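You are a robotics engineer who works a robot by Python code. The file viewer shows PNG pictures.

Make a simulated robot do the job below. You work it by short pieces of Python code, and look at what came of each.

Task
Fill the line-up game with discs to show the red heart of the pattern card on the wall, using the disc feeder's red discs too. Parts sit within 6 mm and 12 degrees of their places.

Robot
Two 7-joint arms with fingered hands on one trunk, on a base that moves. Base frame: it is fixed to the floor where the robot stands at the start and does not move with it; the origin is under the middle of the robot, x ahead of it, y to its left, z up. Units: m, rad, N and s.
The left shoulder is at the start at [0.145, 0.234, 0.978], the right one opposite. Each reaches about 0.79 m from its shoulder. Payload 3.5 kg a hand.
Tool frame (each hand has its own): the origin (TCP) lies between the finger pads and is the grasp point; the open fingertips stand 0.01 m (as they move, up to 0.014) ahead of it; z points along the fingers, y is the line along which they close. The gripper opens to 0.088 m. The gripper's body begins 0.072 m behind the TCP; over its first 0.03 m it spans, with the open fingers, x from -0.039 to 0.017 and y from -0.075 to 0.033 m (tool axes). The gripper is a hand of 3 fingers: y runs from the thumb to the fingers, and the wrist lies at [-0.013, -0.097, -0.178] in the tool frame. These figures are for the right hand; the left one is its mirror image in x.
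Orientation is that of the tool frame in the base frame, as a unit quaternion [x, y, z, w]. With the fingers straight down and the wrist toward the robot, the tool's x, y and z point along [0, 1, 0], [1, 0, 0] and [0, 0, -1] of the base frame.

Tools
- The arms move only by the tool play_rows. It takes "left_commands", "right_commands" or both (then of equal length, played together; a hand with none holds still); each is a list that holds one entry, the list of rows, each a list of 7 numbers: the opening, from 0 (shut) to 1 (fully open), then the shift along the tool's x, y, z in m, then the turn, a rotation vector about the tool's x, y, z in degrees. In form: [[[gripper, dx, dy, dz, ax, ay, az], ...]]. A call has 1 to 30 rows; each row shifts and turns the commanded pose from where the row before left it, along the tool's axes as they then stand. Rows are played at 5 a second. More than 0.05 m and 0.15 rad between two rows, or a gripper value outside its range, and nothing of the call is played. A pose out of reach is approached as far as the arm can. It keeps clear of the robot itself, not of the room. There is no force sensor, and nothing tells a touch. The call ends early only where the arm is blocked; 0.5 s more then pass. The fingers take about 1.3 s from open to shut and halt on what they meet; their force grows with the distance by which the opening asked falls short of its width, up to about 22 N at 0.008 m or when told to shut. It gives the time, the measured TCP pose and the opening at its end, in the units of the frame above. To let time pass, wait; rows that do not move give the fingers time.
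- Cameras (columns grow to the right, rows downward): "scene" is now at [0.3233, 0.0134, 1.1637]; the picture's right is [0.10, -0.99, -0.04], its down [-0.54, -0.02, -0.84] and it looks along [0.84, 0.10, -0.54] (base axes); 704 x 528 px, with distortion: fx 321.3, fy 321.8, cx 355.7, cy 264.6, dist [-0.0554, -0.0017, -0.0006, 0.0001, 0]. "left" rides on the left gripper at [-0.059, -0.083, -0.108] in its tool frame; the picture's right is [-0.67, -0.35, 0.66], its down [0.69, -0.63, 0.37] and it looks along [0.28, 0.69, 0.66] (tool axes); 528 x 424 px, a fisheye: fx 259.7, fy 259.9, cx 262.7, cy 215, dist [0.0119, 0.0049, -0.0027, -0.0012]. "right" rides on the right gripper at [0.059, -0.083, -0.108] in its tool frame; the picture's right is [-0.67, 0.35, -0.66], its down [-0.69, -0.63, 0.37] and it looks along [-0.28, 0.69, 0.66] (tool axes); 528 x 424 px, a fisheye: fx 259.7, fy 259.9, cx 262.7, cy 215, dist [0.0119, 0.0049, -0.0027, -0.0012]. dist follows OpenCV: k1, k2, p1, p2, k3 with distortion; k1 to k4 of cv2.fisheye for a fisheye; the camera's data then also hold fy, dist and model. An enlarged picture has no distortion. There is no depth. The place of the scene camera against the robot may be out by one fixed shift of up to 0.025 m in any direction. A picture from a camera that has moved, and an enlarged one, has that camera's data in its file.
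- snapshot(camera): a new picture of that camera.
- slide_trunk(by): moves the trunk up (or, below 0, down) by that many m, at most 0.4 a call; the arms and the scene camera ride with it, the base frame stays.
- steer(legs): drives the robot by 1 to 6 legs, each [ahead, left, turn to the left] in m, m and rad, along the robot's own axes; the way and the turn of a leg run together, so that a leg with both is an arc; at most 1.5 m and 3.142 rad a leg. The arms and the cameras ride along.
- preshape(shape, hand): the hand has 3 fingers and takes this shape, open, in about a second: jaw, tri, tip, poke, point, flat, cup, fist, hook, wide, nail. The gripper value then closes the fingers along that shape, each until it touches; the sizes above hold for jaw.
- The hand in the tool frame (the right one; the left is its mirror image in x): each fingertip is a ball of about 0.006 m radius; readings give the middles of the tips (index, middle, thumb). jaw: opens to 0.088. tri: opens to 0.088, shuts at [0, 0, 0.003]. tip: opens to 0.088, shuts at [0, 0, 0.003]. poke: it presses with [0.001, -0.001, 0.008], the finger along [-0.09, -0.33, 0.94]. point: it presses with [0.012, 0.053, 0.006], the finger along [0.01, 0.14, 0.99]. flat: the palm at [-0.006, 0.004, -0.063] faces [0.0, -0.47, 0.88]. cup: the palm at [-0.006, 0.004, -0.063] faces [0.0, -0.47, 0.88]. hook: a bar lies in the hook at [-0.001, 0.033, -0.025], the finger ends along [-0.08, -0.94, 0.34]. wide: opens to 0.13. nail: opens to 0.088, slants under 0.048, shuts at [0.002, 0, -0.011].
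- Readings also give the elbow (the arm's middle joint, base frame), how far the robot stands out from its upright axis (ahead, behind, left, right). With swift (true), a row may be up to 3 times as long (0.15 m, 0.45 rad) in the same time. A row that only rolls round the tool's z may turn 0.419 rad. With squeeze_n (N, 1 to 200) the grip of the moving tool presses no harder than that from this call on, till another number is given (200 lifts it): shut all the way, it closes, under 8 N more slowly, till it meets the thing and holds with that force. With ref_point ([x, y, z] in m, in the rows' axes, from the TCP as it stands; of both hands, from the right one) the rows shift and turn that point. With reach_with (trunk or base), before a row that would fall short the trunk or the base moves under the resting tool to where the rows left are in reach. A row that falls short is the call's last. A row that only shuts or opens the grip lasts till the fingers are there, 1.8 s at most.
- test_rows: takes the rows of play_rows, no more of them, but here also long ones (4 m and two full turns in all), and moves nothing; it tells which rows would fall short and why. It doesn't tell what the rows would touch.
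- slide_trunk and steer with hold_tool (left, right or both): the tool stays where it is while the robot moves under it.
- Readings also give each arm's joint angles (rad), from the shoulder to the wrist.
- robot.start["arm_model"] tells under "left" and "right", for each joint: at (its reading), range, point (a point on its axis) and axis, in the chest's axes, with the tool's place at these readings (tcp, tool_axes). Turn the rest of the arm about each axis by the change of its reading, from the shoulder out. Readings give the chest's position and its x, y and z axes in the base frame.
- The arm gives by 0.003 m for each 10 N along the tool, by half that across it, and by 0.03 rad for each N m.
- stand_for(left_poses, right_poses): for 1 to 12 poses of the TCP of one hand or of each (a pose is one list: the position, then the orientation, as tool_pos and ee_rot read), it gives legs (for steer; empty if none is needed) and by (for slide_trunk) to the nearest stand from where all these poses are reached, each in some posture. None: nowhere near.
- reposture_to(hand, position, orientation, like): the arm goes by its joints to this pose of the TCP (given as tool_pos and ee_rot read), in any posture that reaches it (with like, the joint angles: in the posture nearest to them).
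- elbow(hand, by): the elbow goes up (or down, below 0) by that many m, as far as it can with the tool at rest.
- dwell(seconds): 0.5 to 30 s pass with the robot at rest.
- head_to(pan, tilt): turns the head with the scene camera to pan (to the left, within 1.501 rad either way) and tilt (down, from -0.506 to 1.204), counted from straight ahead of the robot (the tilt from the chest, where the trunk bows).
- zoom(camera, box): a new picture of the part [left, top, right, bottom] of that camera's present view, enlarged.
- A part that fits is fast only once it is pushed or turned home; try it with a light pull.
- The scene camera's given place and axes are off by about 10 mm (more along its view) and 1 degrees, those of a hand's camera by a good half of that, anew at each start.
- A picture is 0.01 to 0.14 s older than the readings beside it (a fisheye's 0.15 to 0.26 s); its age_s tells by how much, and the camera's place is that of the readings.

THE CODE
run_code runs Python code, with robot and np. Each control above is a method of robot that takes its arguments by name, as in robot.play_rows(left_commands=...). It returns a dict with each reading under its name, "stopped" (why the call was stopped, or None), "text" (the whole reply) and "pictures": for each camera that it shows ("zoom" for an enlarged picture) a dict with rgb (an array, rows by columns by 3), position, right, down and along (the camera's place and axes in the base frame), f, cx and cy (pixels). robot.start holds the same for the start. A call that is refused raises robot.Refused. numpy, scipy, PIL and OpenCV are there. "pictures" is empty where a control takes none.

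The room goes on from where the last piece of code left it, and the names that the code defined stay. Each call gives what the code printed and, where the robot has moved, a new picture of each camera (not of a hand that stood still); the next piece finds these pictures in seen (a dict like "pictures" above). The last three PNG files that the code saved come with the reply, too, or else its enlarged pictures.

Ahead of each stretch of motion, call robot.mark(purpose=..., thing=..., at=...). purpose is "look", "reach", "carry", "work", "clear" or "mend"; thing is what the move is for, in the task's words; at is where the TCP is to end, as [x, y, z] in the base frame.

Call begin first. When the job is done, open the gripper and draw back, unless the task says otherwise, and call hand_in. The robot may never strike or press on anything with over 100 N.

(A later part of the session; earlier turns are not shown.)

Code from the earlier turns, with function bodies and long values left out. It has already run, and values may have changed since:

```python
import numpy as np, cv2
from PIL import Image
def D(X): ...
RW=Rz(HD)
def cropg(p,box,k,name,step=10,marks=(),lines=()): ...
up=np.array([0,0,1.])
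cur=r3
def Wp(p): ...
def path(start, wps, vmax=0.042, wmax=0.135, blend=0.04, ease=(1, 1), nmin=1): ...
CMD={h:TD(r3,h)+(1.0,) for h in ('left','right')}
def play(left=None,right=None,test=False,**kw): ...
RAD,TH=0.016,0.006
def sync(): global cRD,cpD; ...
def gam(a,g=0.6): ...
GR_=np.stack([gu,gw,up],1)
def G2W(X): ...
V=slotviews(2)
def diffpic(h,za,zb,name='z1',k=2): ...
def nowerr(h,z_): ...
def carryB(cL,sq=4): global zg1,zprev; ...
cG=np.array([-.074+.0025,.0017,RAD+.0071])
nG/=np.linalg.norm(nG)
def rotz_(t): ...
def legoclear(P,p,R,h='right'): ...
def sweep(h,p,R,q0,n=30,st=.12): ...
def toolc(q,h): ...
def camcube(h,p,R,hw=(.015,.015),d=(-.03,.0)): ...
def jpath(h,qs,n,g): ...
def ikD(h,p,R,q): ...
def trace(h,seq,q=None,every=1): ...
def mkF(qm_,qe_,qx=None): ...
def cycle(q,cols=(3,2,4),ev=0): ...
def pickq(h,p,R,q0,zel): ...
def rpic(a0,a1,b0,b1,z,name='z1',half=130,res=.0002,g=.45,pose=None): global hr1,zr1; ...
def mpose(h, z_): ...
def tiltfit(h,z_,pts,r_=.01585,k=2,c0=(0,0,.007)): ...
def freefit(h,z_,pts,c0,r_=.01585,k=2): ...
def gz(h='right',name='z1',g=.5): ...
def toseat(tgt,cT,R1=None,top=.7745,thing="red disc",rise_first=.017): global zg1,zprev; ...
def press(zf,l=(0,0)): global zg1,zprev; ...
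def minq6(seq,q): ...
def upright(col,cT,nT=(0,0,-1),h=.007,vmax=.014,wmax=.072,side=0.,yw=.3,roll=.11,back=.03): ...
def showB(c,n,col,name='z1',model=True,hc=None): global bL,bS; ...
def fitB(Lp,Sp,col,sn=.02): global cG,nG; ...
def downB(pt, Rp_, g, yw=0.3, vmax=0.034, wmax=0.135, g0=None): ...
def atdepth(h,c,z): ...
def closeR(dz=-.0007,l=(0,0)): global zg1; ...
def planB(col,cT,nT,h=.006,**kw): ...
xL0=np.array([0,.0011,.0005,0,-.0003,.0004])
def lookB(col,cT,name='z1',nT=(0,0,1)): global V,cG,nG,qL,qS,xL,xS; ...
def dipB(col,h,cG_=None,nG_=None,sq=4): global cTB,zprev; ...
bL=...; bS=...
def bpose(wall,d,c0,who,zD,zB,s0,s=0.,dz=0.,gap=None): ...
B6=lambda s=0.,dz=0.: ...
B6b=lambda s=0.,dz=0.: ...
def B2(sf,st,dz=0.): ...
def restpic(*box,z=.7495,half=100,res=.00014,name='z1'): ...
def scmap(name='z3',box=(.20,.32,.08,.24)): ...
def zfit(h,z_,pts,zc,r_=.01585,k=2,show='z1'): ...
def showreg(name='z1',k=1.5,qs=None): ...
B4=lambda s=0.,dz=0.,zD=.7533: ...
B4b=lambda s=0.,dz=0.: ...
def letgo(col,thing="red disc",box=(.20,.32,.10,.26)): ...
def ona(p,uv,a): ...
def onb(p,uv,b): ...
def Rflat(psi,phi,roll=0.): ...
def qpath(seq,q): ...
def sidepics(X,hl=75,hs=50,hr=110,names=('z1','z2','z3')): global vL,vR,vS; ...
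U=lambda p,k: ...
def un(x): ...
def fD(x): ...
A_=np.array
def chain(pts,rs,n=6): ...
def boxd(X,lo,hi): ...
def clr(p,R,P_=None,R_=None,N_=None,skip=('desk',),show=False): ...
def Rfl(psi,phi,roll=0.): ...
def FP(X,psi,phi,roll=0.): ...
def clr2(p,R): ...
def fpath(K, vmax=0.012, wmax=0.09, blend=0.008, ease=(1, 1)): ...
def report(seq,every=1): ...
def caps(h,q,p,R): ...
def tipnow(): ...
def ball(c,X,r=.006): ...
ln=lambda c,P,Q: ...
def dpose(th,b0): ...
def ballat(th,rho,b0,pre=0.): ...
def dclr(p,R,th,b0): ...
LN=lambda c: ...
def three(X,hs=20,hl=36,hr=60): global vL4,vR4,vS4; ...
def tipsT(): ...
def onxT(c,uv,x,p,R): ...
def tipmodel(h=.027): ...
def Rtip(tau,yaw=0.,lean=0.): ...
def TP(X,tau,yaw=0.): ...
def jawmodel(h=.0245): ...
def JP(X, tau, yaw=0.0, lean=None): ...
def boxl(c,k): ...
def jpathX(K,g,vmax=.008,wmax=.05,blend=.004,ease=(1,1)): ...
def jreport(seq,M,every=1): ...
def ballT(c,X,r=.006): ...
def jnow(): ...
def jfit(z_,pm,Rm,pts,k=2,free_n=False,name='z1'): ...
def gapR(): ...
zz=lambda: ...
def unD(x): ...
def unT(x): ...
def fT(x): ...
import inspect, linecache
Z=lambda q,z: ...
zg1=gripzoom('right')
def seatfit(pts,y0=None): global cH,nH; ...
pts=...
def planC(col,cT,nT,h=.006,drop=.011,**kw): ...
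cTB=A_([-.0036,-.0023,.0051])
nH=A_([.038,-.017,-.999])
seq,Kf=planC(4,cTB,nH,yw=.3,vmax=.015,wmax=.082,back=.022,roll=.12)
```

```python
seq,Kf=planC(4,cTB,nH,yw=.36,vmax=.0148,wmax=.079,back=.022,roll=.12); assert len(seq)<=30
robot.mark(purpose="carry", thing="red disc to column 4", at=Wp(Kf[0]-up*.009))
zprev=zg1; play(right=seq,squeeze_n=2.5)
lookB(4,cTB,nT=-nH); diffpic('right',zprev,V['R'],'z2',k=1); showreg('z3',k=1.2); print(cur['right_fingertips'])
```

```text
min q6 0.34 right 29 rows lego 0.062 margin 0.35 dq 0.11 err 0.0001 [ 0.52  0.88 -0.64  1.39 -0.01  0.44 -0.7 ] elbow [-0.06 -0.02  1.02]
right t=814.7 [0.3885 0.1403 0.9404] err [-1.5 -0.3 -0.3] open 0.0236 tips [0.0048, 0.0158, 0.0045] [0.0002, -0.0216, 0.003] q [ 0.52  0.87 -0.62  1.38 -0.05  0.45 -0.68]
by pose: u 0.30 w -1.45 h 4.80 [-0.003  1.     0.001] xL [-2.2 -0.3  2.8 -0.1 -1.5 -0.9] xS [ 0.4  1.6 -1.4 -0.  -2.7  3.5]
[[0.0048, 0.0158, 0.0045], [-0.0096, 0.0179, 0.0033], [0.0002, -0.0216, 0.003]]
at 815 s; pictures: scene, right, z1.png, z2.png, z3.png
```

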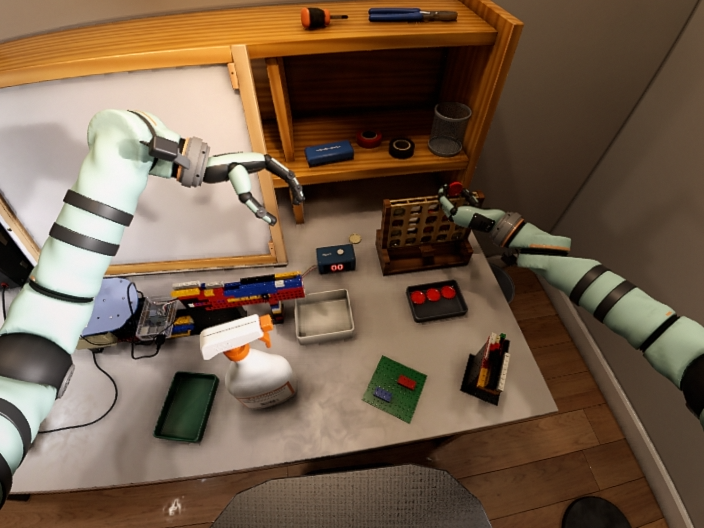

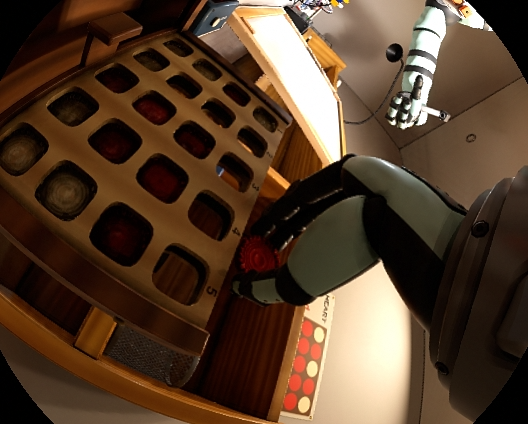

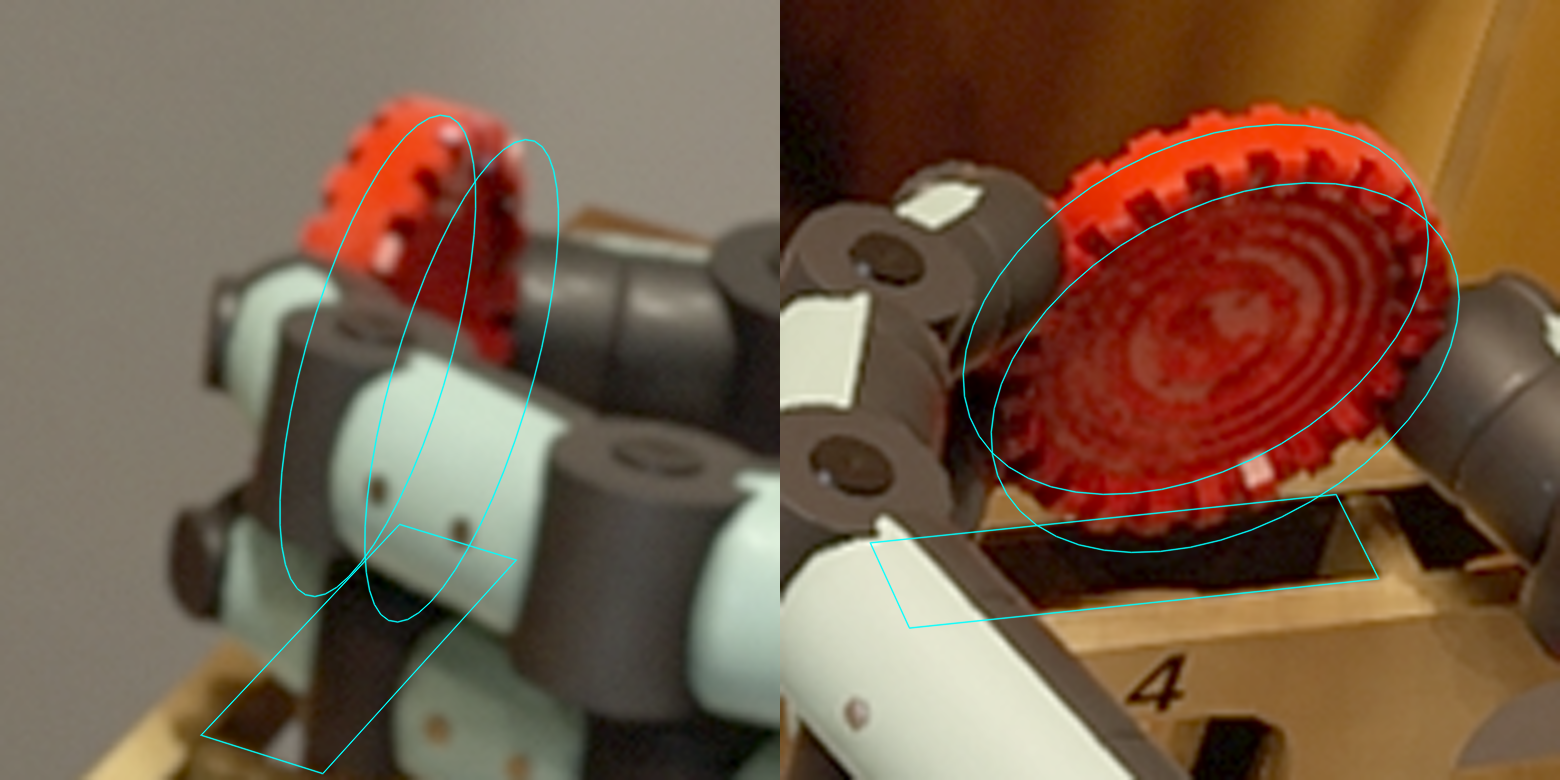

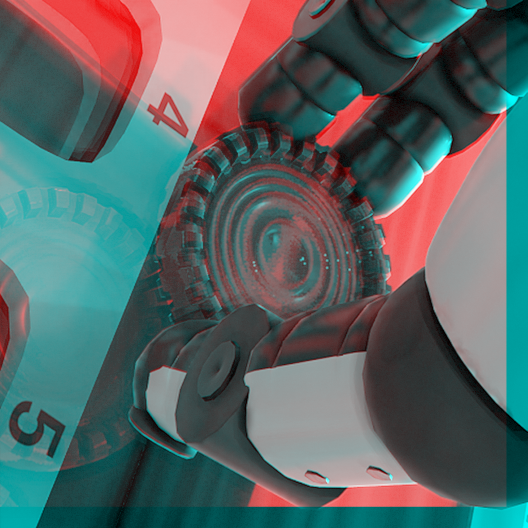

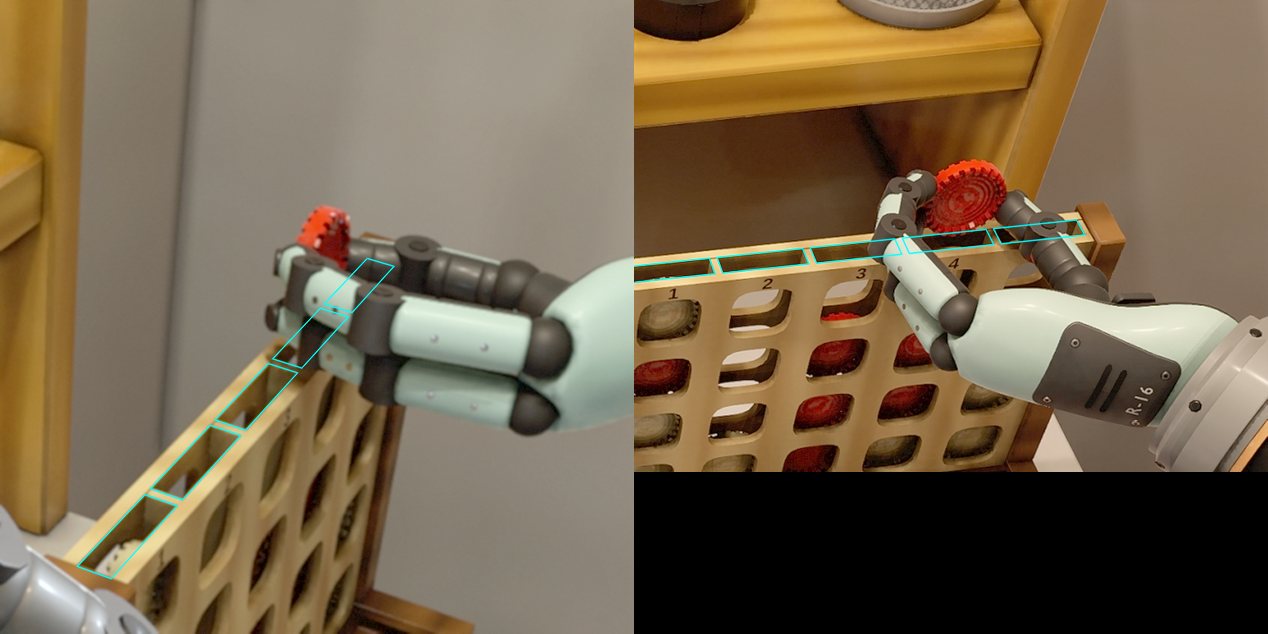

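```python
Lp=[(302,243),(322,195),(348,150),(375,115),(405,96),(445,98),(490,113),(517,145),(523,190),(523,245),(517,300),(511,355)]
Sp=[(1055,195),(1090,163),(1135,138),(1190,115),(1255,104),(1315,108),(1365,126),(1400,158),(1425,205),(1445,250),(1452,290),(1440,340),(1412,385),(1380,430),(1335,468),(1285,499),(1230,520),(1180,532),(1120,535),(1070,525),(1030,505),(1000,478),(988,435)]
cg0,ng0=cG.copy(),nG.copy(); b_=(bL,bS)
fitB(Lp,Sp,4,sn=.05); bL,bS=b_; cG,nG=cg0,ng0
fitB(Lp,Sp,4,sn=.01)
Image.fromarray(cropg(dict(rgb=gam(V['R']['rgb'],.4)),(0,0,528,528),2,None)).save('z2.png'); print(xL0*1e3, RAD, TH)
```

```text
LS: u 0.83 w 0.71 n [-0.029  0.999 -0.036] foot w 0.14 h 4.56 pad [ 0.79 -0.19] rms 0.72
LS: u 0.93 w 1.03 n [-0.01  1.   -0.01] foot w 0.87 h 4.29 pad [0.94 0.09] rms 0.85
[ 0.   1.1  0.5  0.  -0.3  0.4] 0.016 0.006
at 815 s; pictures: z1.png, z2.png
```

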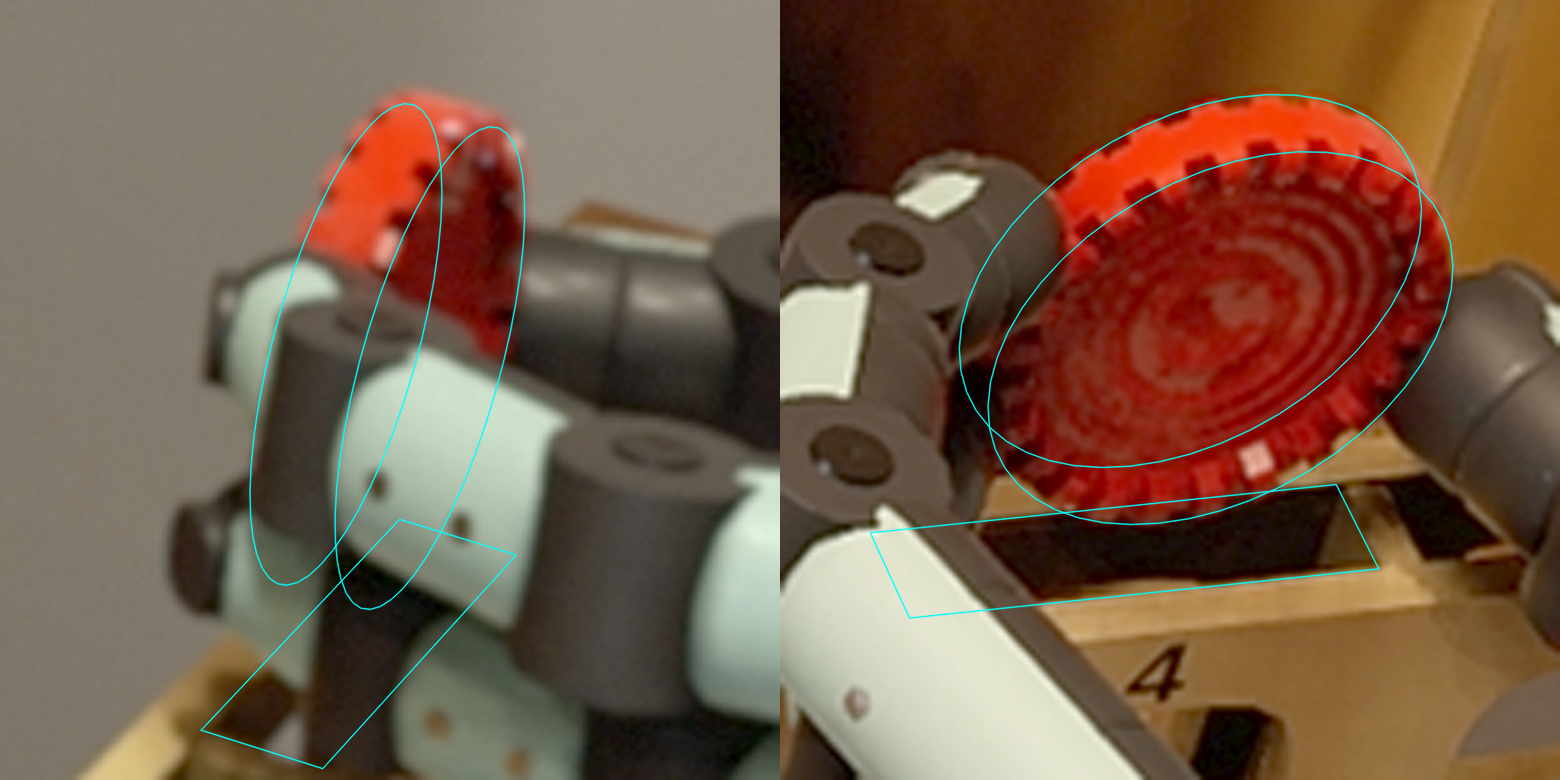

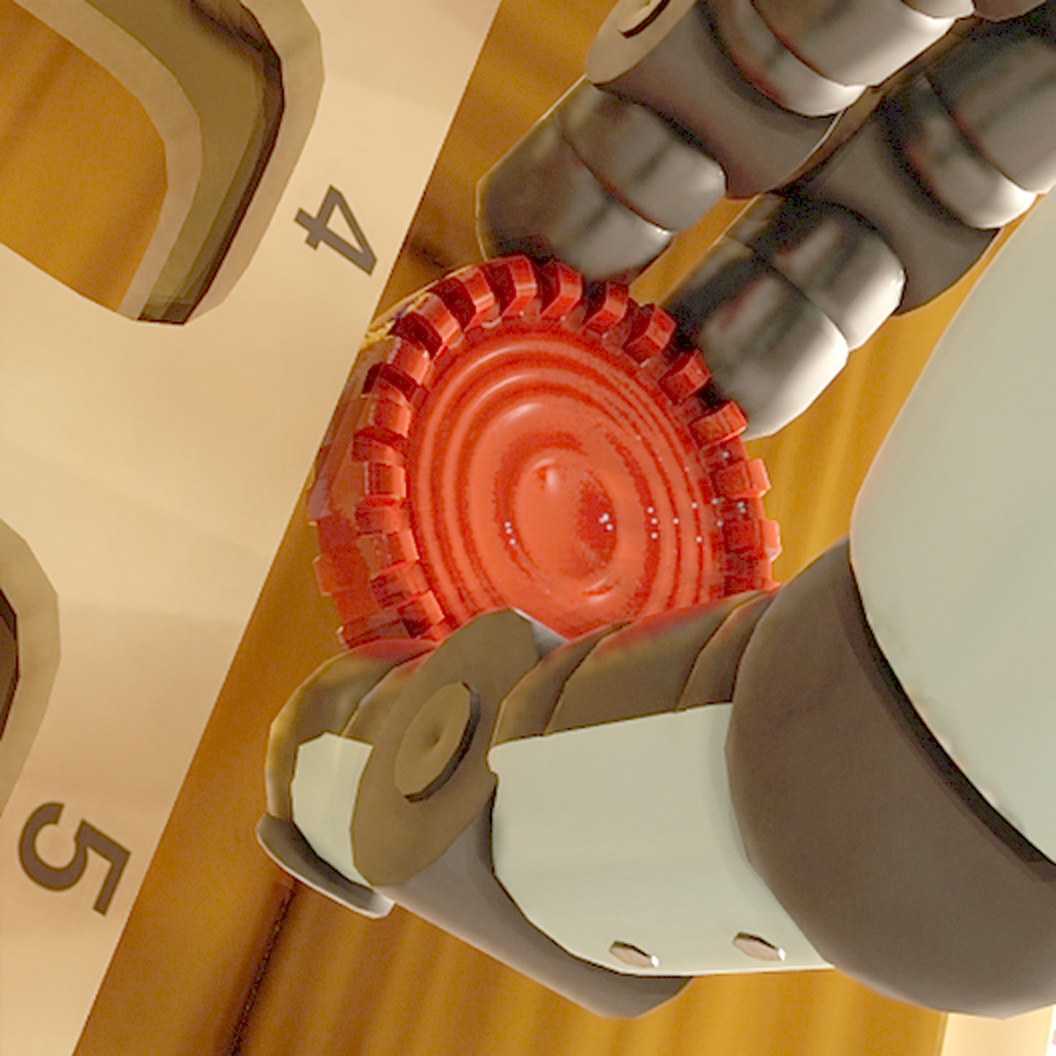

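```python
pts=[(476,266),(522,256),(574,268),(627,288),(674,322),(708,362),(745,415),(766,467),(779,528),(779,585),(428,293),(392,327),(366,375),(353,440),(357,510),(372,578)]
zg1=V['R']; nH0=nH.copy(); seatfit(pts,-.0003); seatfit(pts,-.0015)
pm,Rm=mpose('right',V['R']); n=-(RW@Rm@nH)@GR_; print('n by R cam',np.round(n,3)); print('LS disc in hand',np.round(Rm.T@(D(G2W(cG))-pm)*1e3,1), nowerr('right',V['R']))
```

```text
circle through balls [-5.14 -1.96 20.35]
disc in tool [-3.59 -0.26  7.  ] [ 0.08  -0.031 -0.996] r 15.79 rms 0.63
ball heights over top [-0.2 -0.3  2.1] radii [18.1 19.3 21.5]
circle through balls [-5.14 -1.96 20.35]
disc in tool [-2.87 -1.44  5.6 ] [ 0.072 -0.027 -0.997] r 15.70 rms 0.70
ball heights over top [-1.7 -1.6  0.5] radii [18.9 20.6 20.3]
n by R cam [-0.009  0.999  0.036]
LS disc in hand [-3.3 -3.   7.6] (array([-1.5, -0.3, -2.1]), array([ 0.003 , -0.0002,  0.0023]))
at 815 s; pictures: z1.png
```

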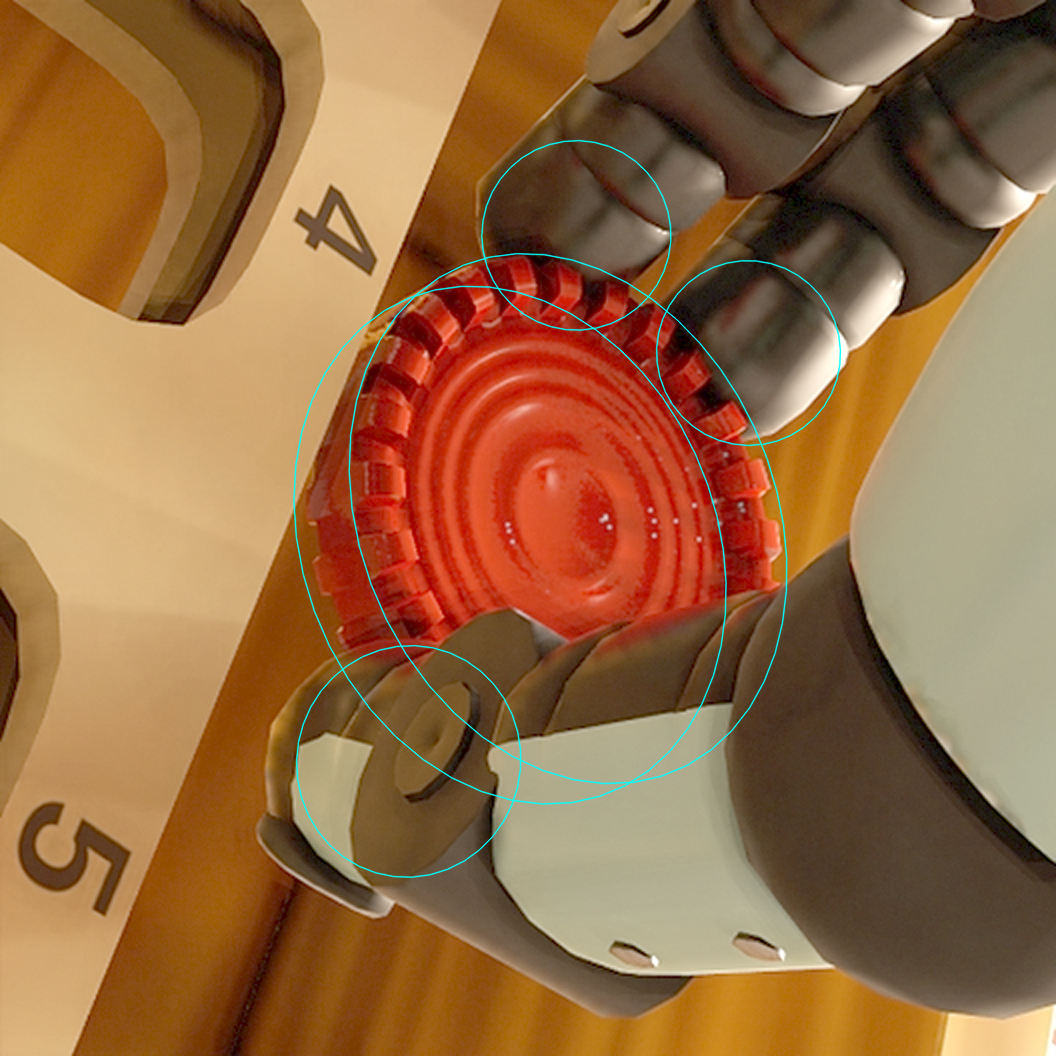

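```python
nH=A_([.036,-.012,-.999])
dipB(4,.0011,cG_=cG+np.array([-.0002,.0001,0]),nG_=(-.006,1,-.002),sq=2.5); print(cur['right_fingertips'])
```

```text
disc in hand by L,S [-3.3 -3.   7.6]
corr [-1.1   0.78 -3.2 ] [-0.    -0.002 -0.006]
right t=815.4 [0.3892 0.1405 0.9371] err [ 0.4 -0.9 -0.4] open 0.0236 tips [0.0048, 0.0158, 0.0045] [0.0002, -0.0216, 0.003] q [ 0.52  0.86 -0.62  1.38 -0.05  0.44 -0.68]
by pose: u 0.49 w 2.09 h 1.03 [ 0.008  1.    -0.004] xL [-1.5 -0.   2.1 -0.  -2.1  0.9] xS [ 0.3  1.5 -1.3 -0.  -2.2  2.8]
[[0.0048, 0.0158, 0.0045], [-0.0096, 0.0179, 0.0033], [0.0002, -0.0216, 0.003]]
at 815 s; pictures: scene, right, z1.png, z2.png
```

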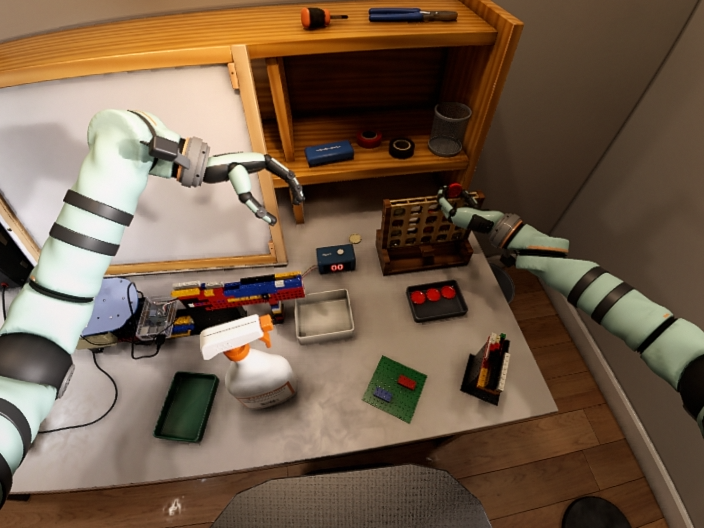

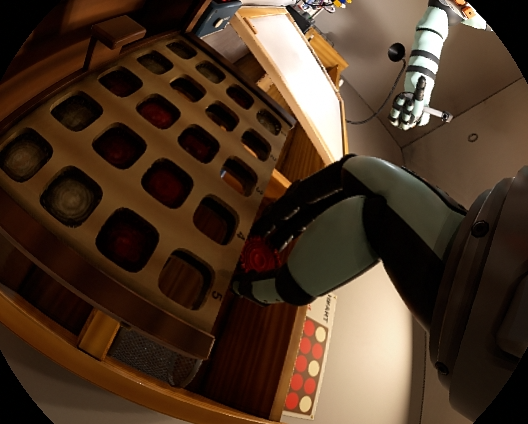

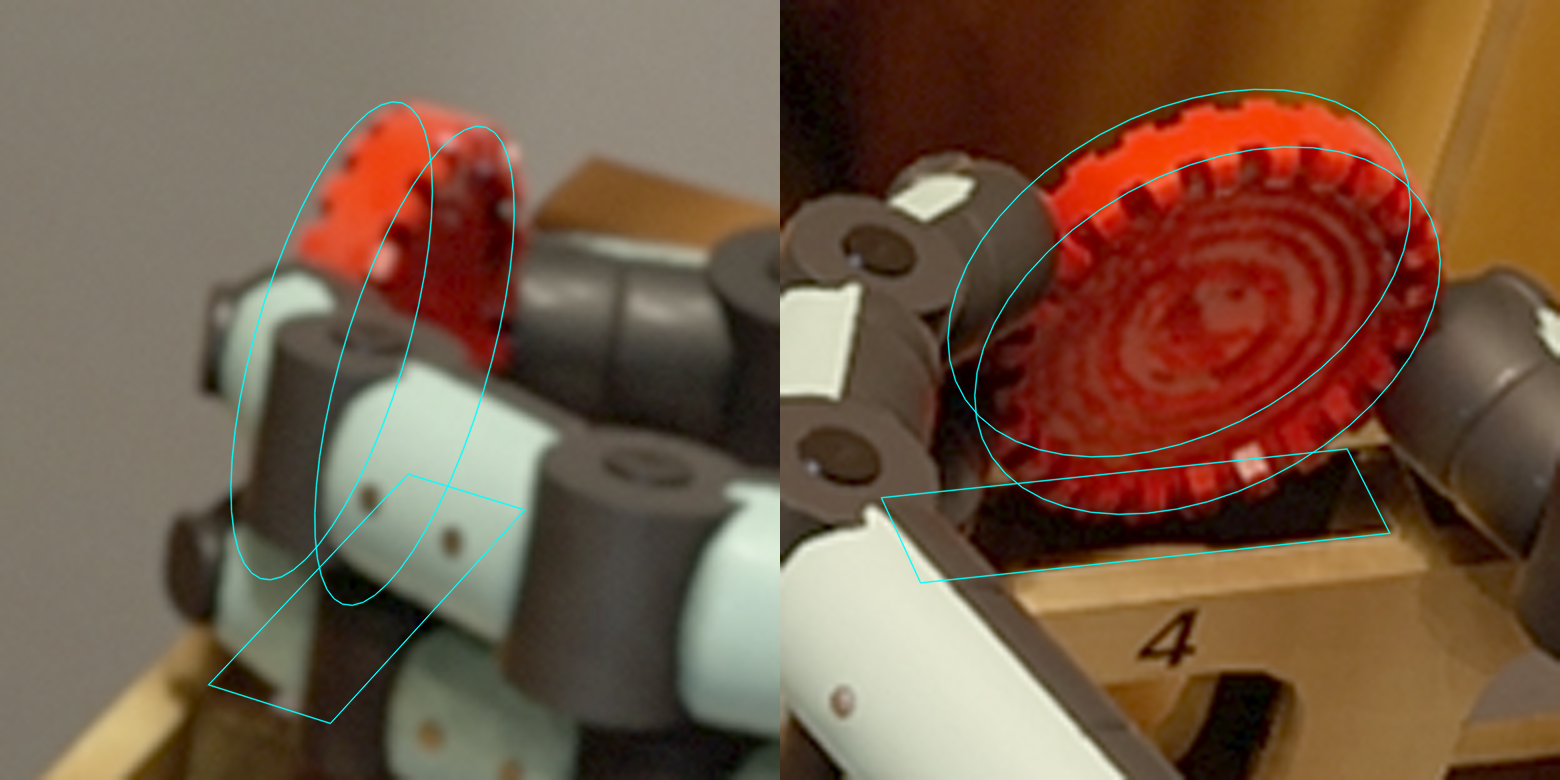

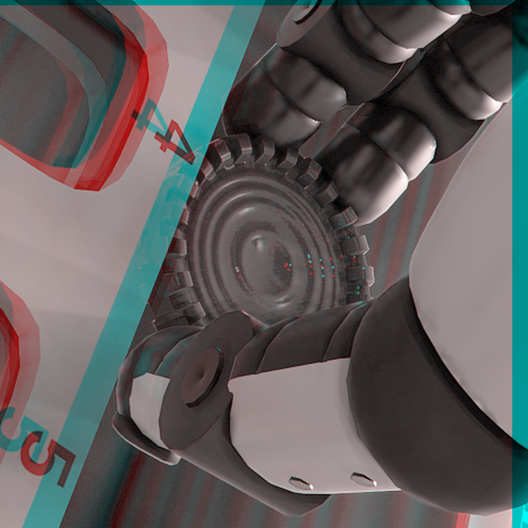

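```python
Lp=[(300,245),(321,200),(346,158),(375,122),(405,102),(445,106),(490,121),(516,150),(523,195),(521,250),(516,305),(510,360)]
Sp=[(1047,192),(1085,160),(1130,134),(1185,111),(1250,99),(1308,104),(1358,122),(1393,152),(1418,200),(1437,245),(1444,285),(1432,335),(1404,380),(1372,425),(1328,462),(1278,490),(1222,512),(1172,521),(1112,523),(1062,513),(1022,495),(992,468),(980,428)]
nG=A_([0,1.,0]); fitB(Lp,Sp,4,sn=.01); showreg('z3',k=1.4); print(nowerr('right',V['R']))
```

```text
LS: u 0.63 w 1.09 n [-0.003  1.    -0.007] foot w 0.98 h 0.84 pad [ 0.4  -0.08] rms 0.60
(array([ 1. , -0.3, -2.1]), array([0.0023, 0.0029, 0.0032]))
at 815 s; pictures: z1.png, z3.png
```

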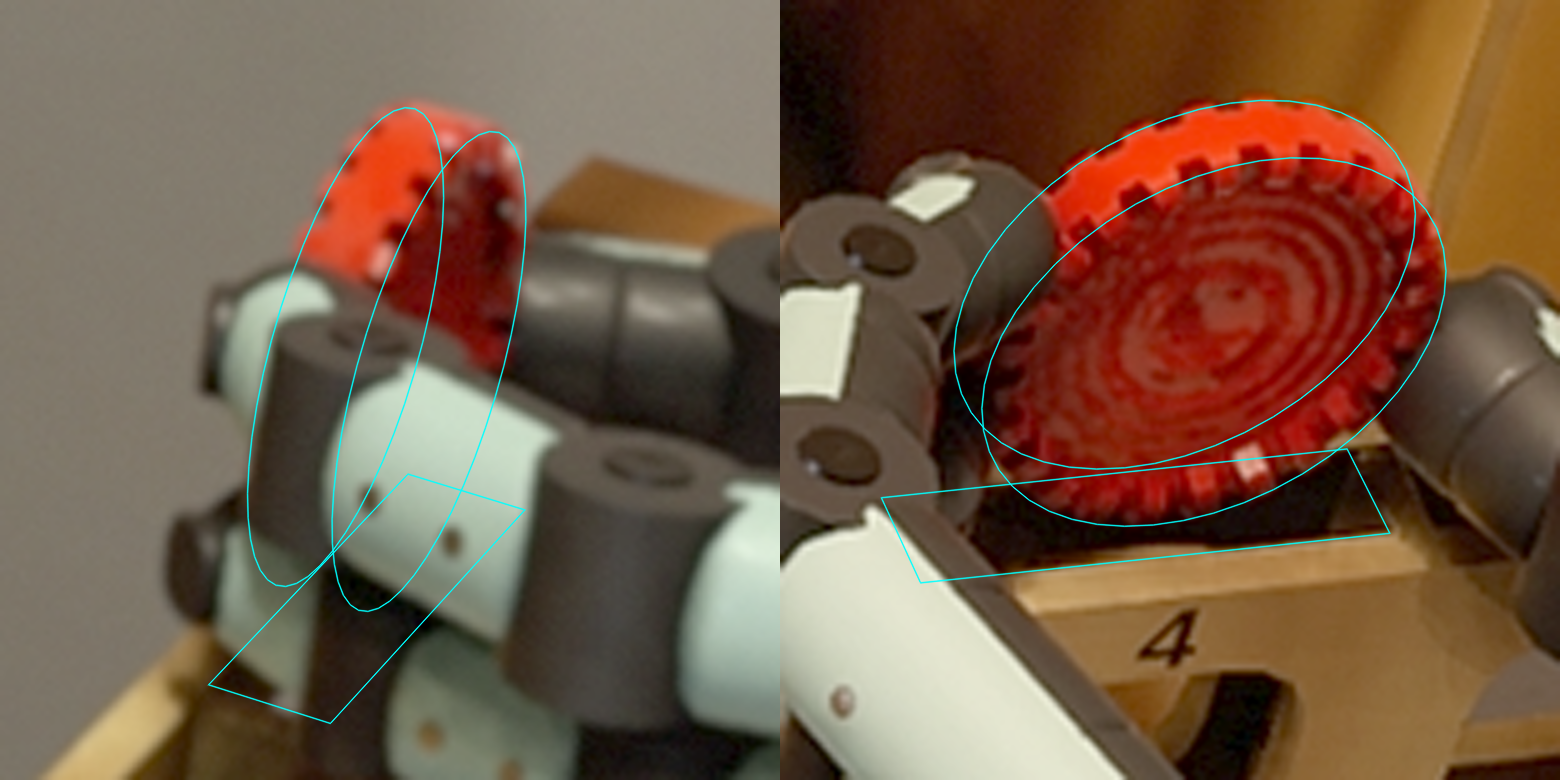

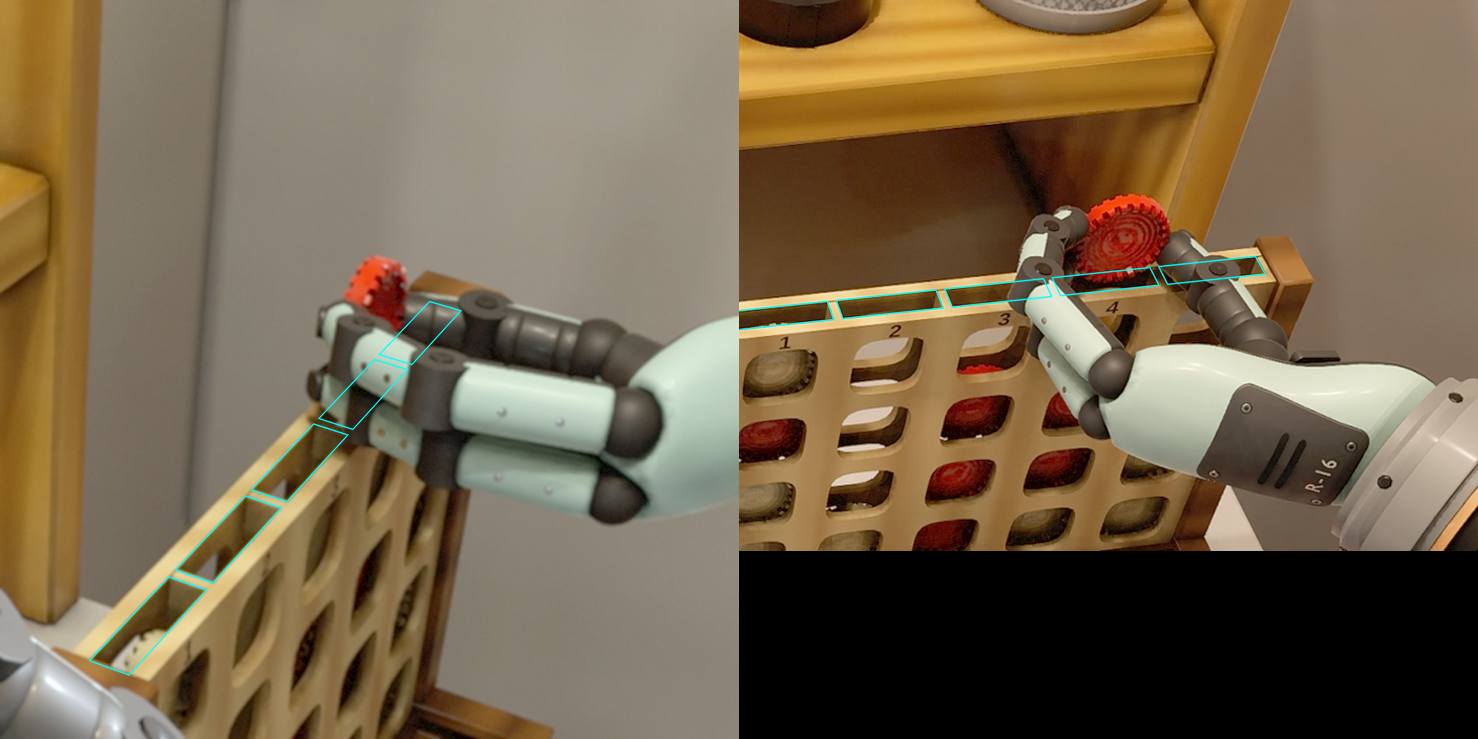

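```python
def dip3(col,l,dz,sq=2.5):
    global zprev,cTB
    pm,Rm=mpose('right',V['R']); cTB=Rm.T@(D(G2W(cG))-pm); p,R,g=CMD['right']; l=A_([l[0],l[1],0]); zprev=V['R']
    play(right=[(p+l+up*dz*f,R,0) for f in (.05,.35,.75,1)],squeeze_n=sq)
    lookB(col,cTB,nT=-nH); diffpic('right',zprev,V['R'],'z2',k=1); print(cur['right_fingertips'],nowerr('right',V['R']))
dip3(4,(-.0009,.0005),-.004)
```

```text
right t=816.5 [0.3886 0.142  0.933 ] err [ 0.7  0.2 -0.5] open 0.0236 tips [0.0048, 0.0158, 0.0045] [-0.0004, -0.0212, 0.0033] q [ 0.51  0.84 -0.62  1.36 -0.05  0.46 -0.7 ]
by pose: u -0.12 w 0.59 h -3.26 [ 0.009  1.    -0.004] xL [-2.3 -0.5  2.7 -0.  -2.   0. ] xS [ 0.2  1.3 -1.3 -0.  -1.8  2.3]
[[0.0048, 0.0158, 0.0045], [-0.0096, 0.0179, 0.0033], [-0.0004, -0.0212, 0.0033]] (array([ 1.5, -0.8, -2.2]), array([0.005 , 0.0021, 0.0013]))
at 818 s; pictures: scene, right, z1.png, z2.png
```

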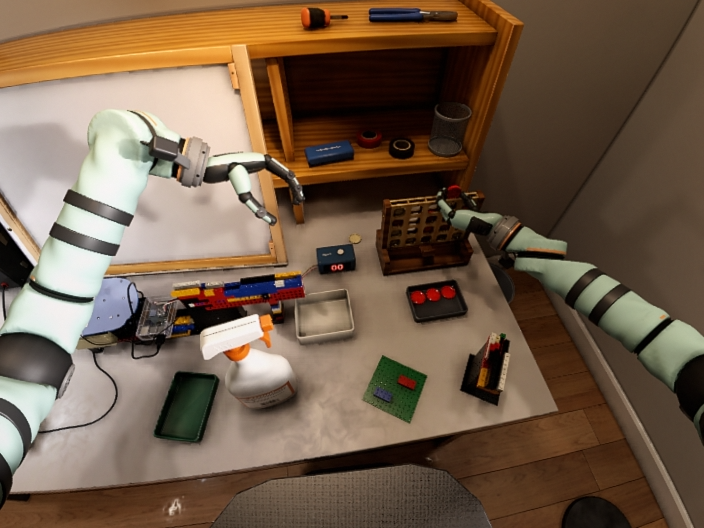

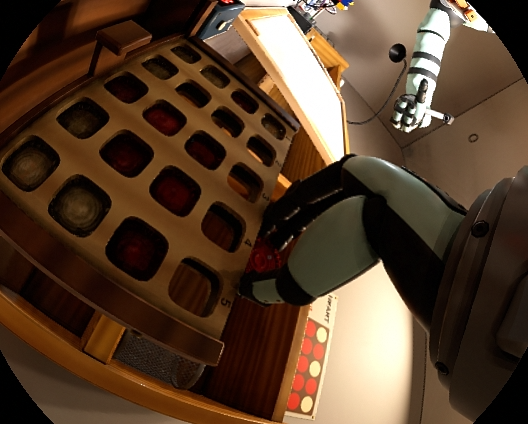

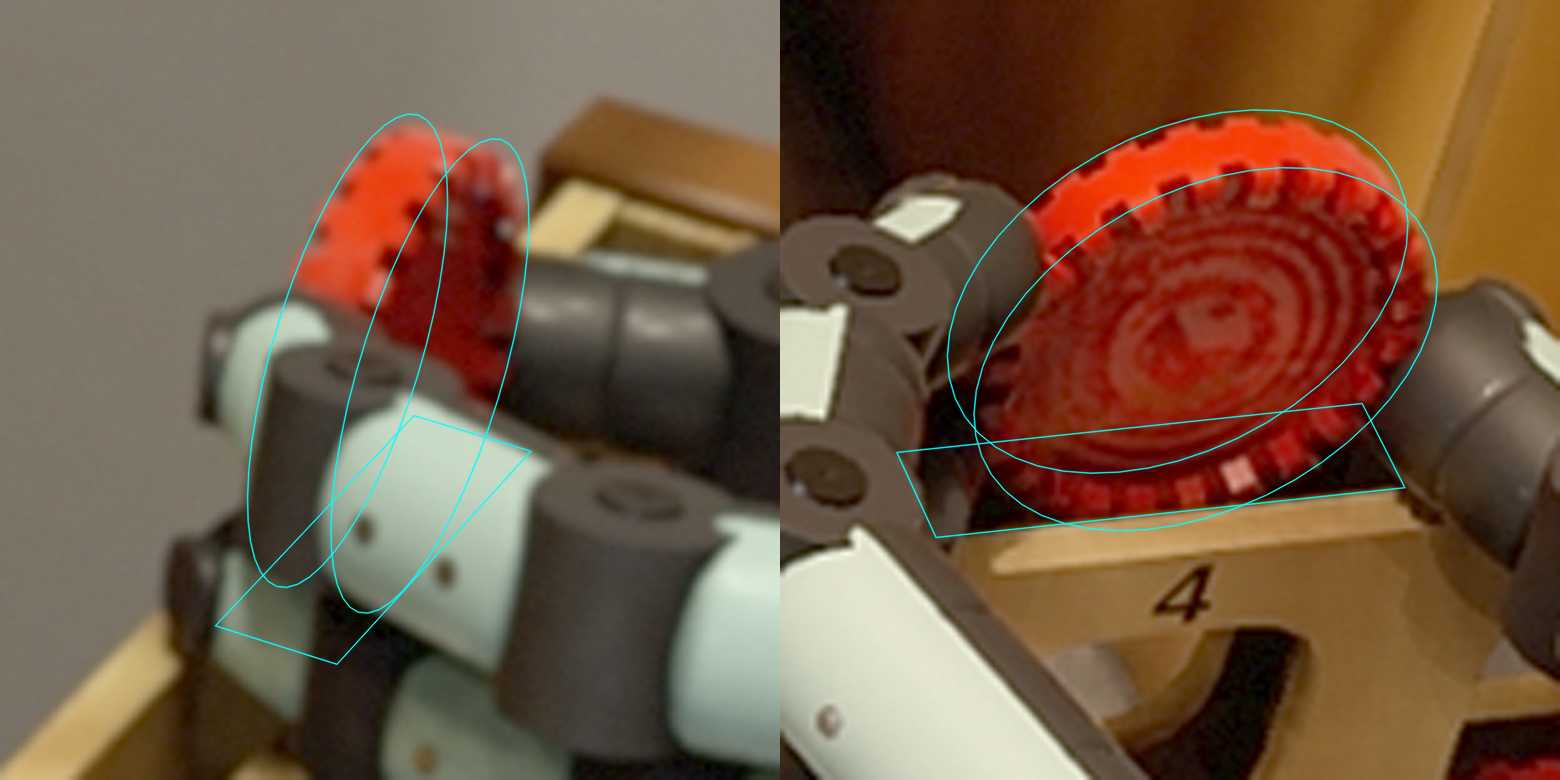

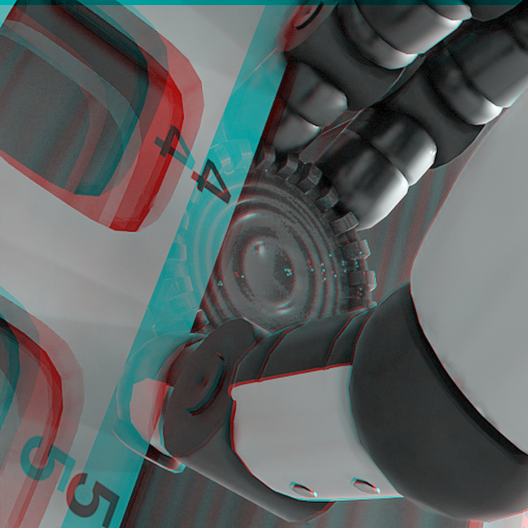

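```python
Lp=[(292,270),(313,225),(338,183),(367,147),(397,128),(440,131),(484,146),(510,175),(517,220),(515,275),(510,330),(503,385)]
Sp=[(1035,210),(1073,178),(1118,152),(1173,129),(1238,117),(1296,121),(1346,139),(1381,169),(1406,215),(1425,260),(1430,300),(1419,348),(1391,392),(1358,436),(1314,472),(1262,495),(1010,495),(982,470),(972,432)]
nG=A_([0,1.,0]); fitB(Lp,Sp,4,sn=.01)
```

```text
LS: u 0.16 w 1.12 n [ 0.004  1.    -0.004] foot w 1.05 h -4.31 pad [-0.02 -0.49] rms 0.49
at 818 s; pictures: z1.png
```

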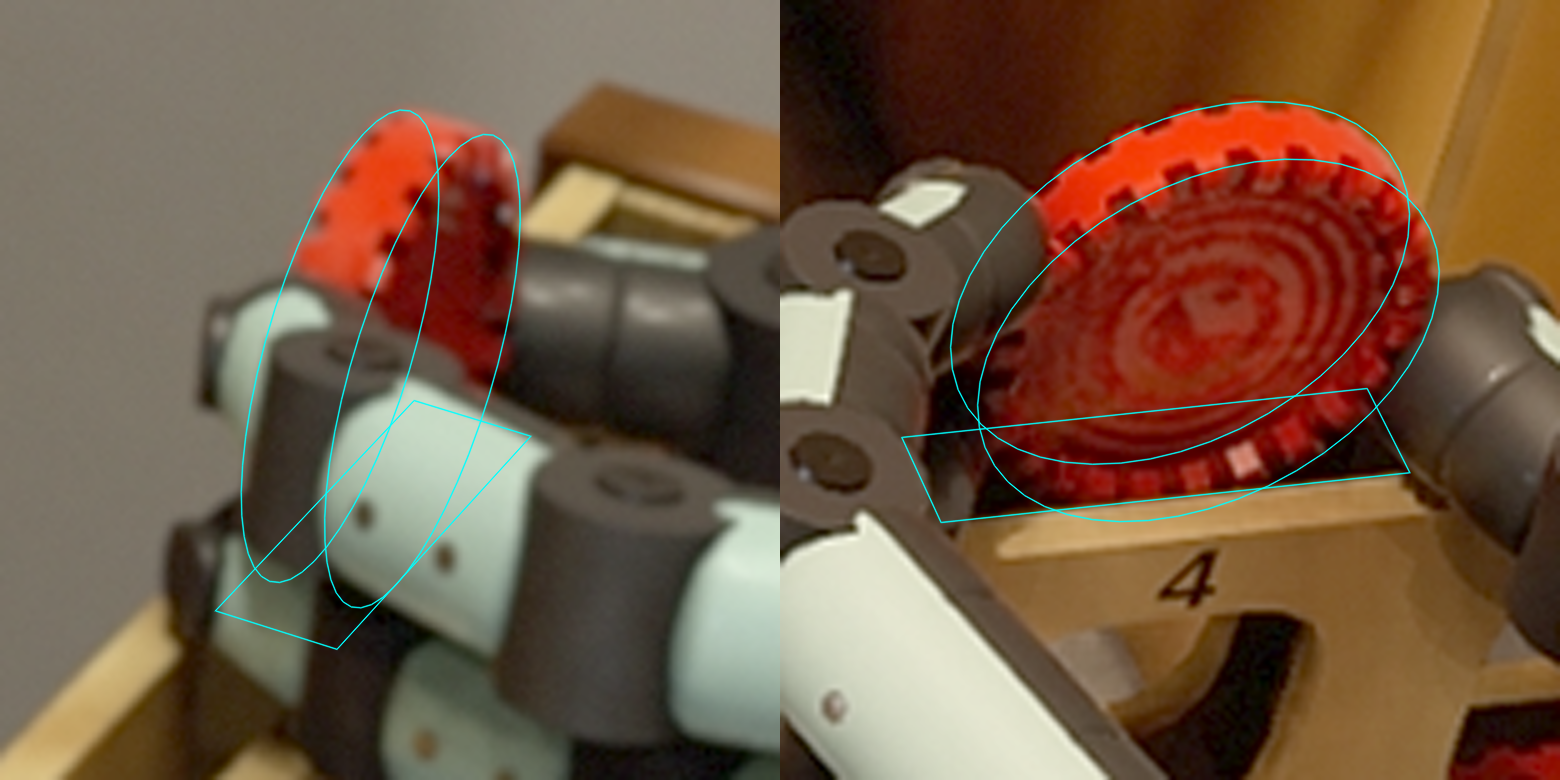

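```python
letgo(4)
```

```text
right t=820.1 [0.3879 0.1414 0.9333] err [ 0.9 -0.4 -3.2] open 0.043 tips [0.0054, 0.0254, 0.003] [0.0007, -0.0298, 0.0021] q [ 0.51  0.85 -0.61  1.37 -0.05  0.44 -0.69]
at 822 s; pictures: scene, right, z1.png, z2.png
```

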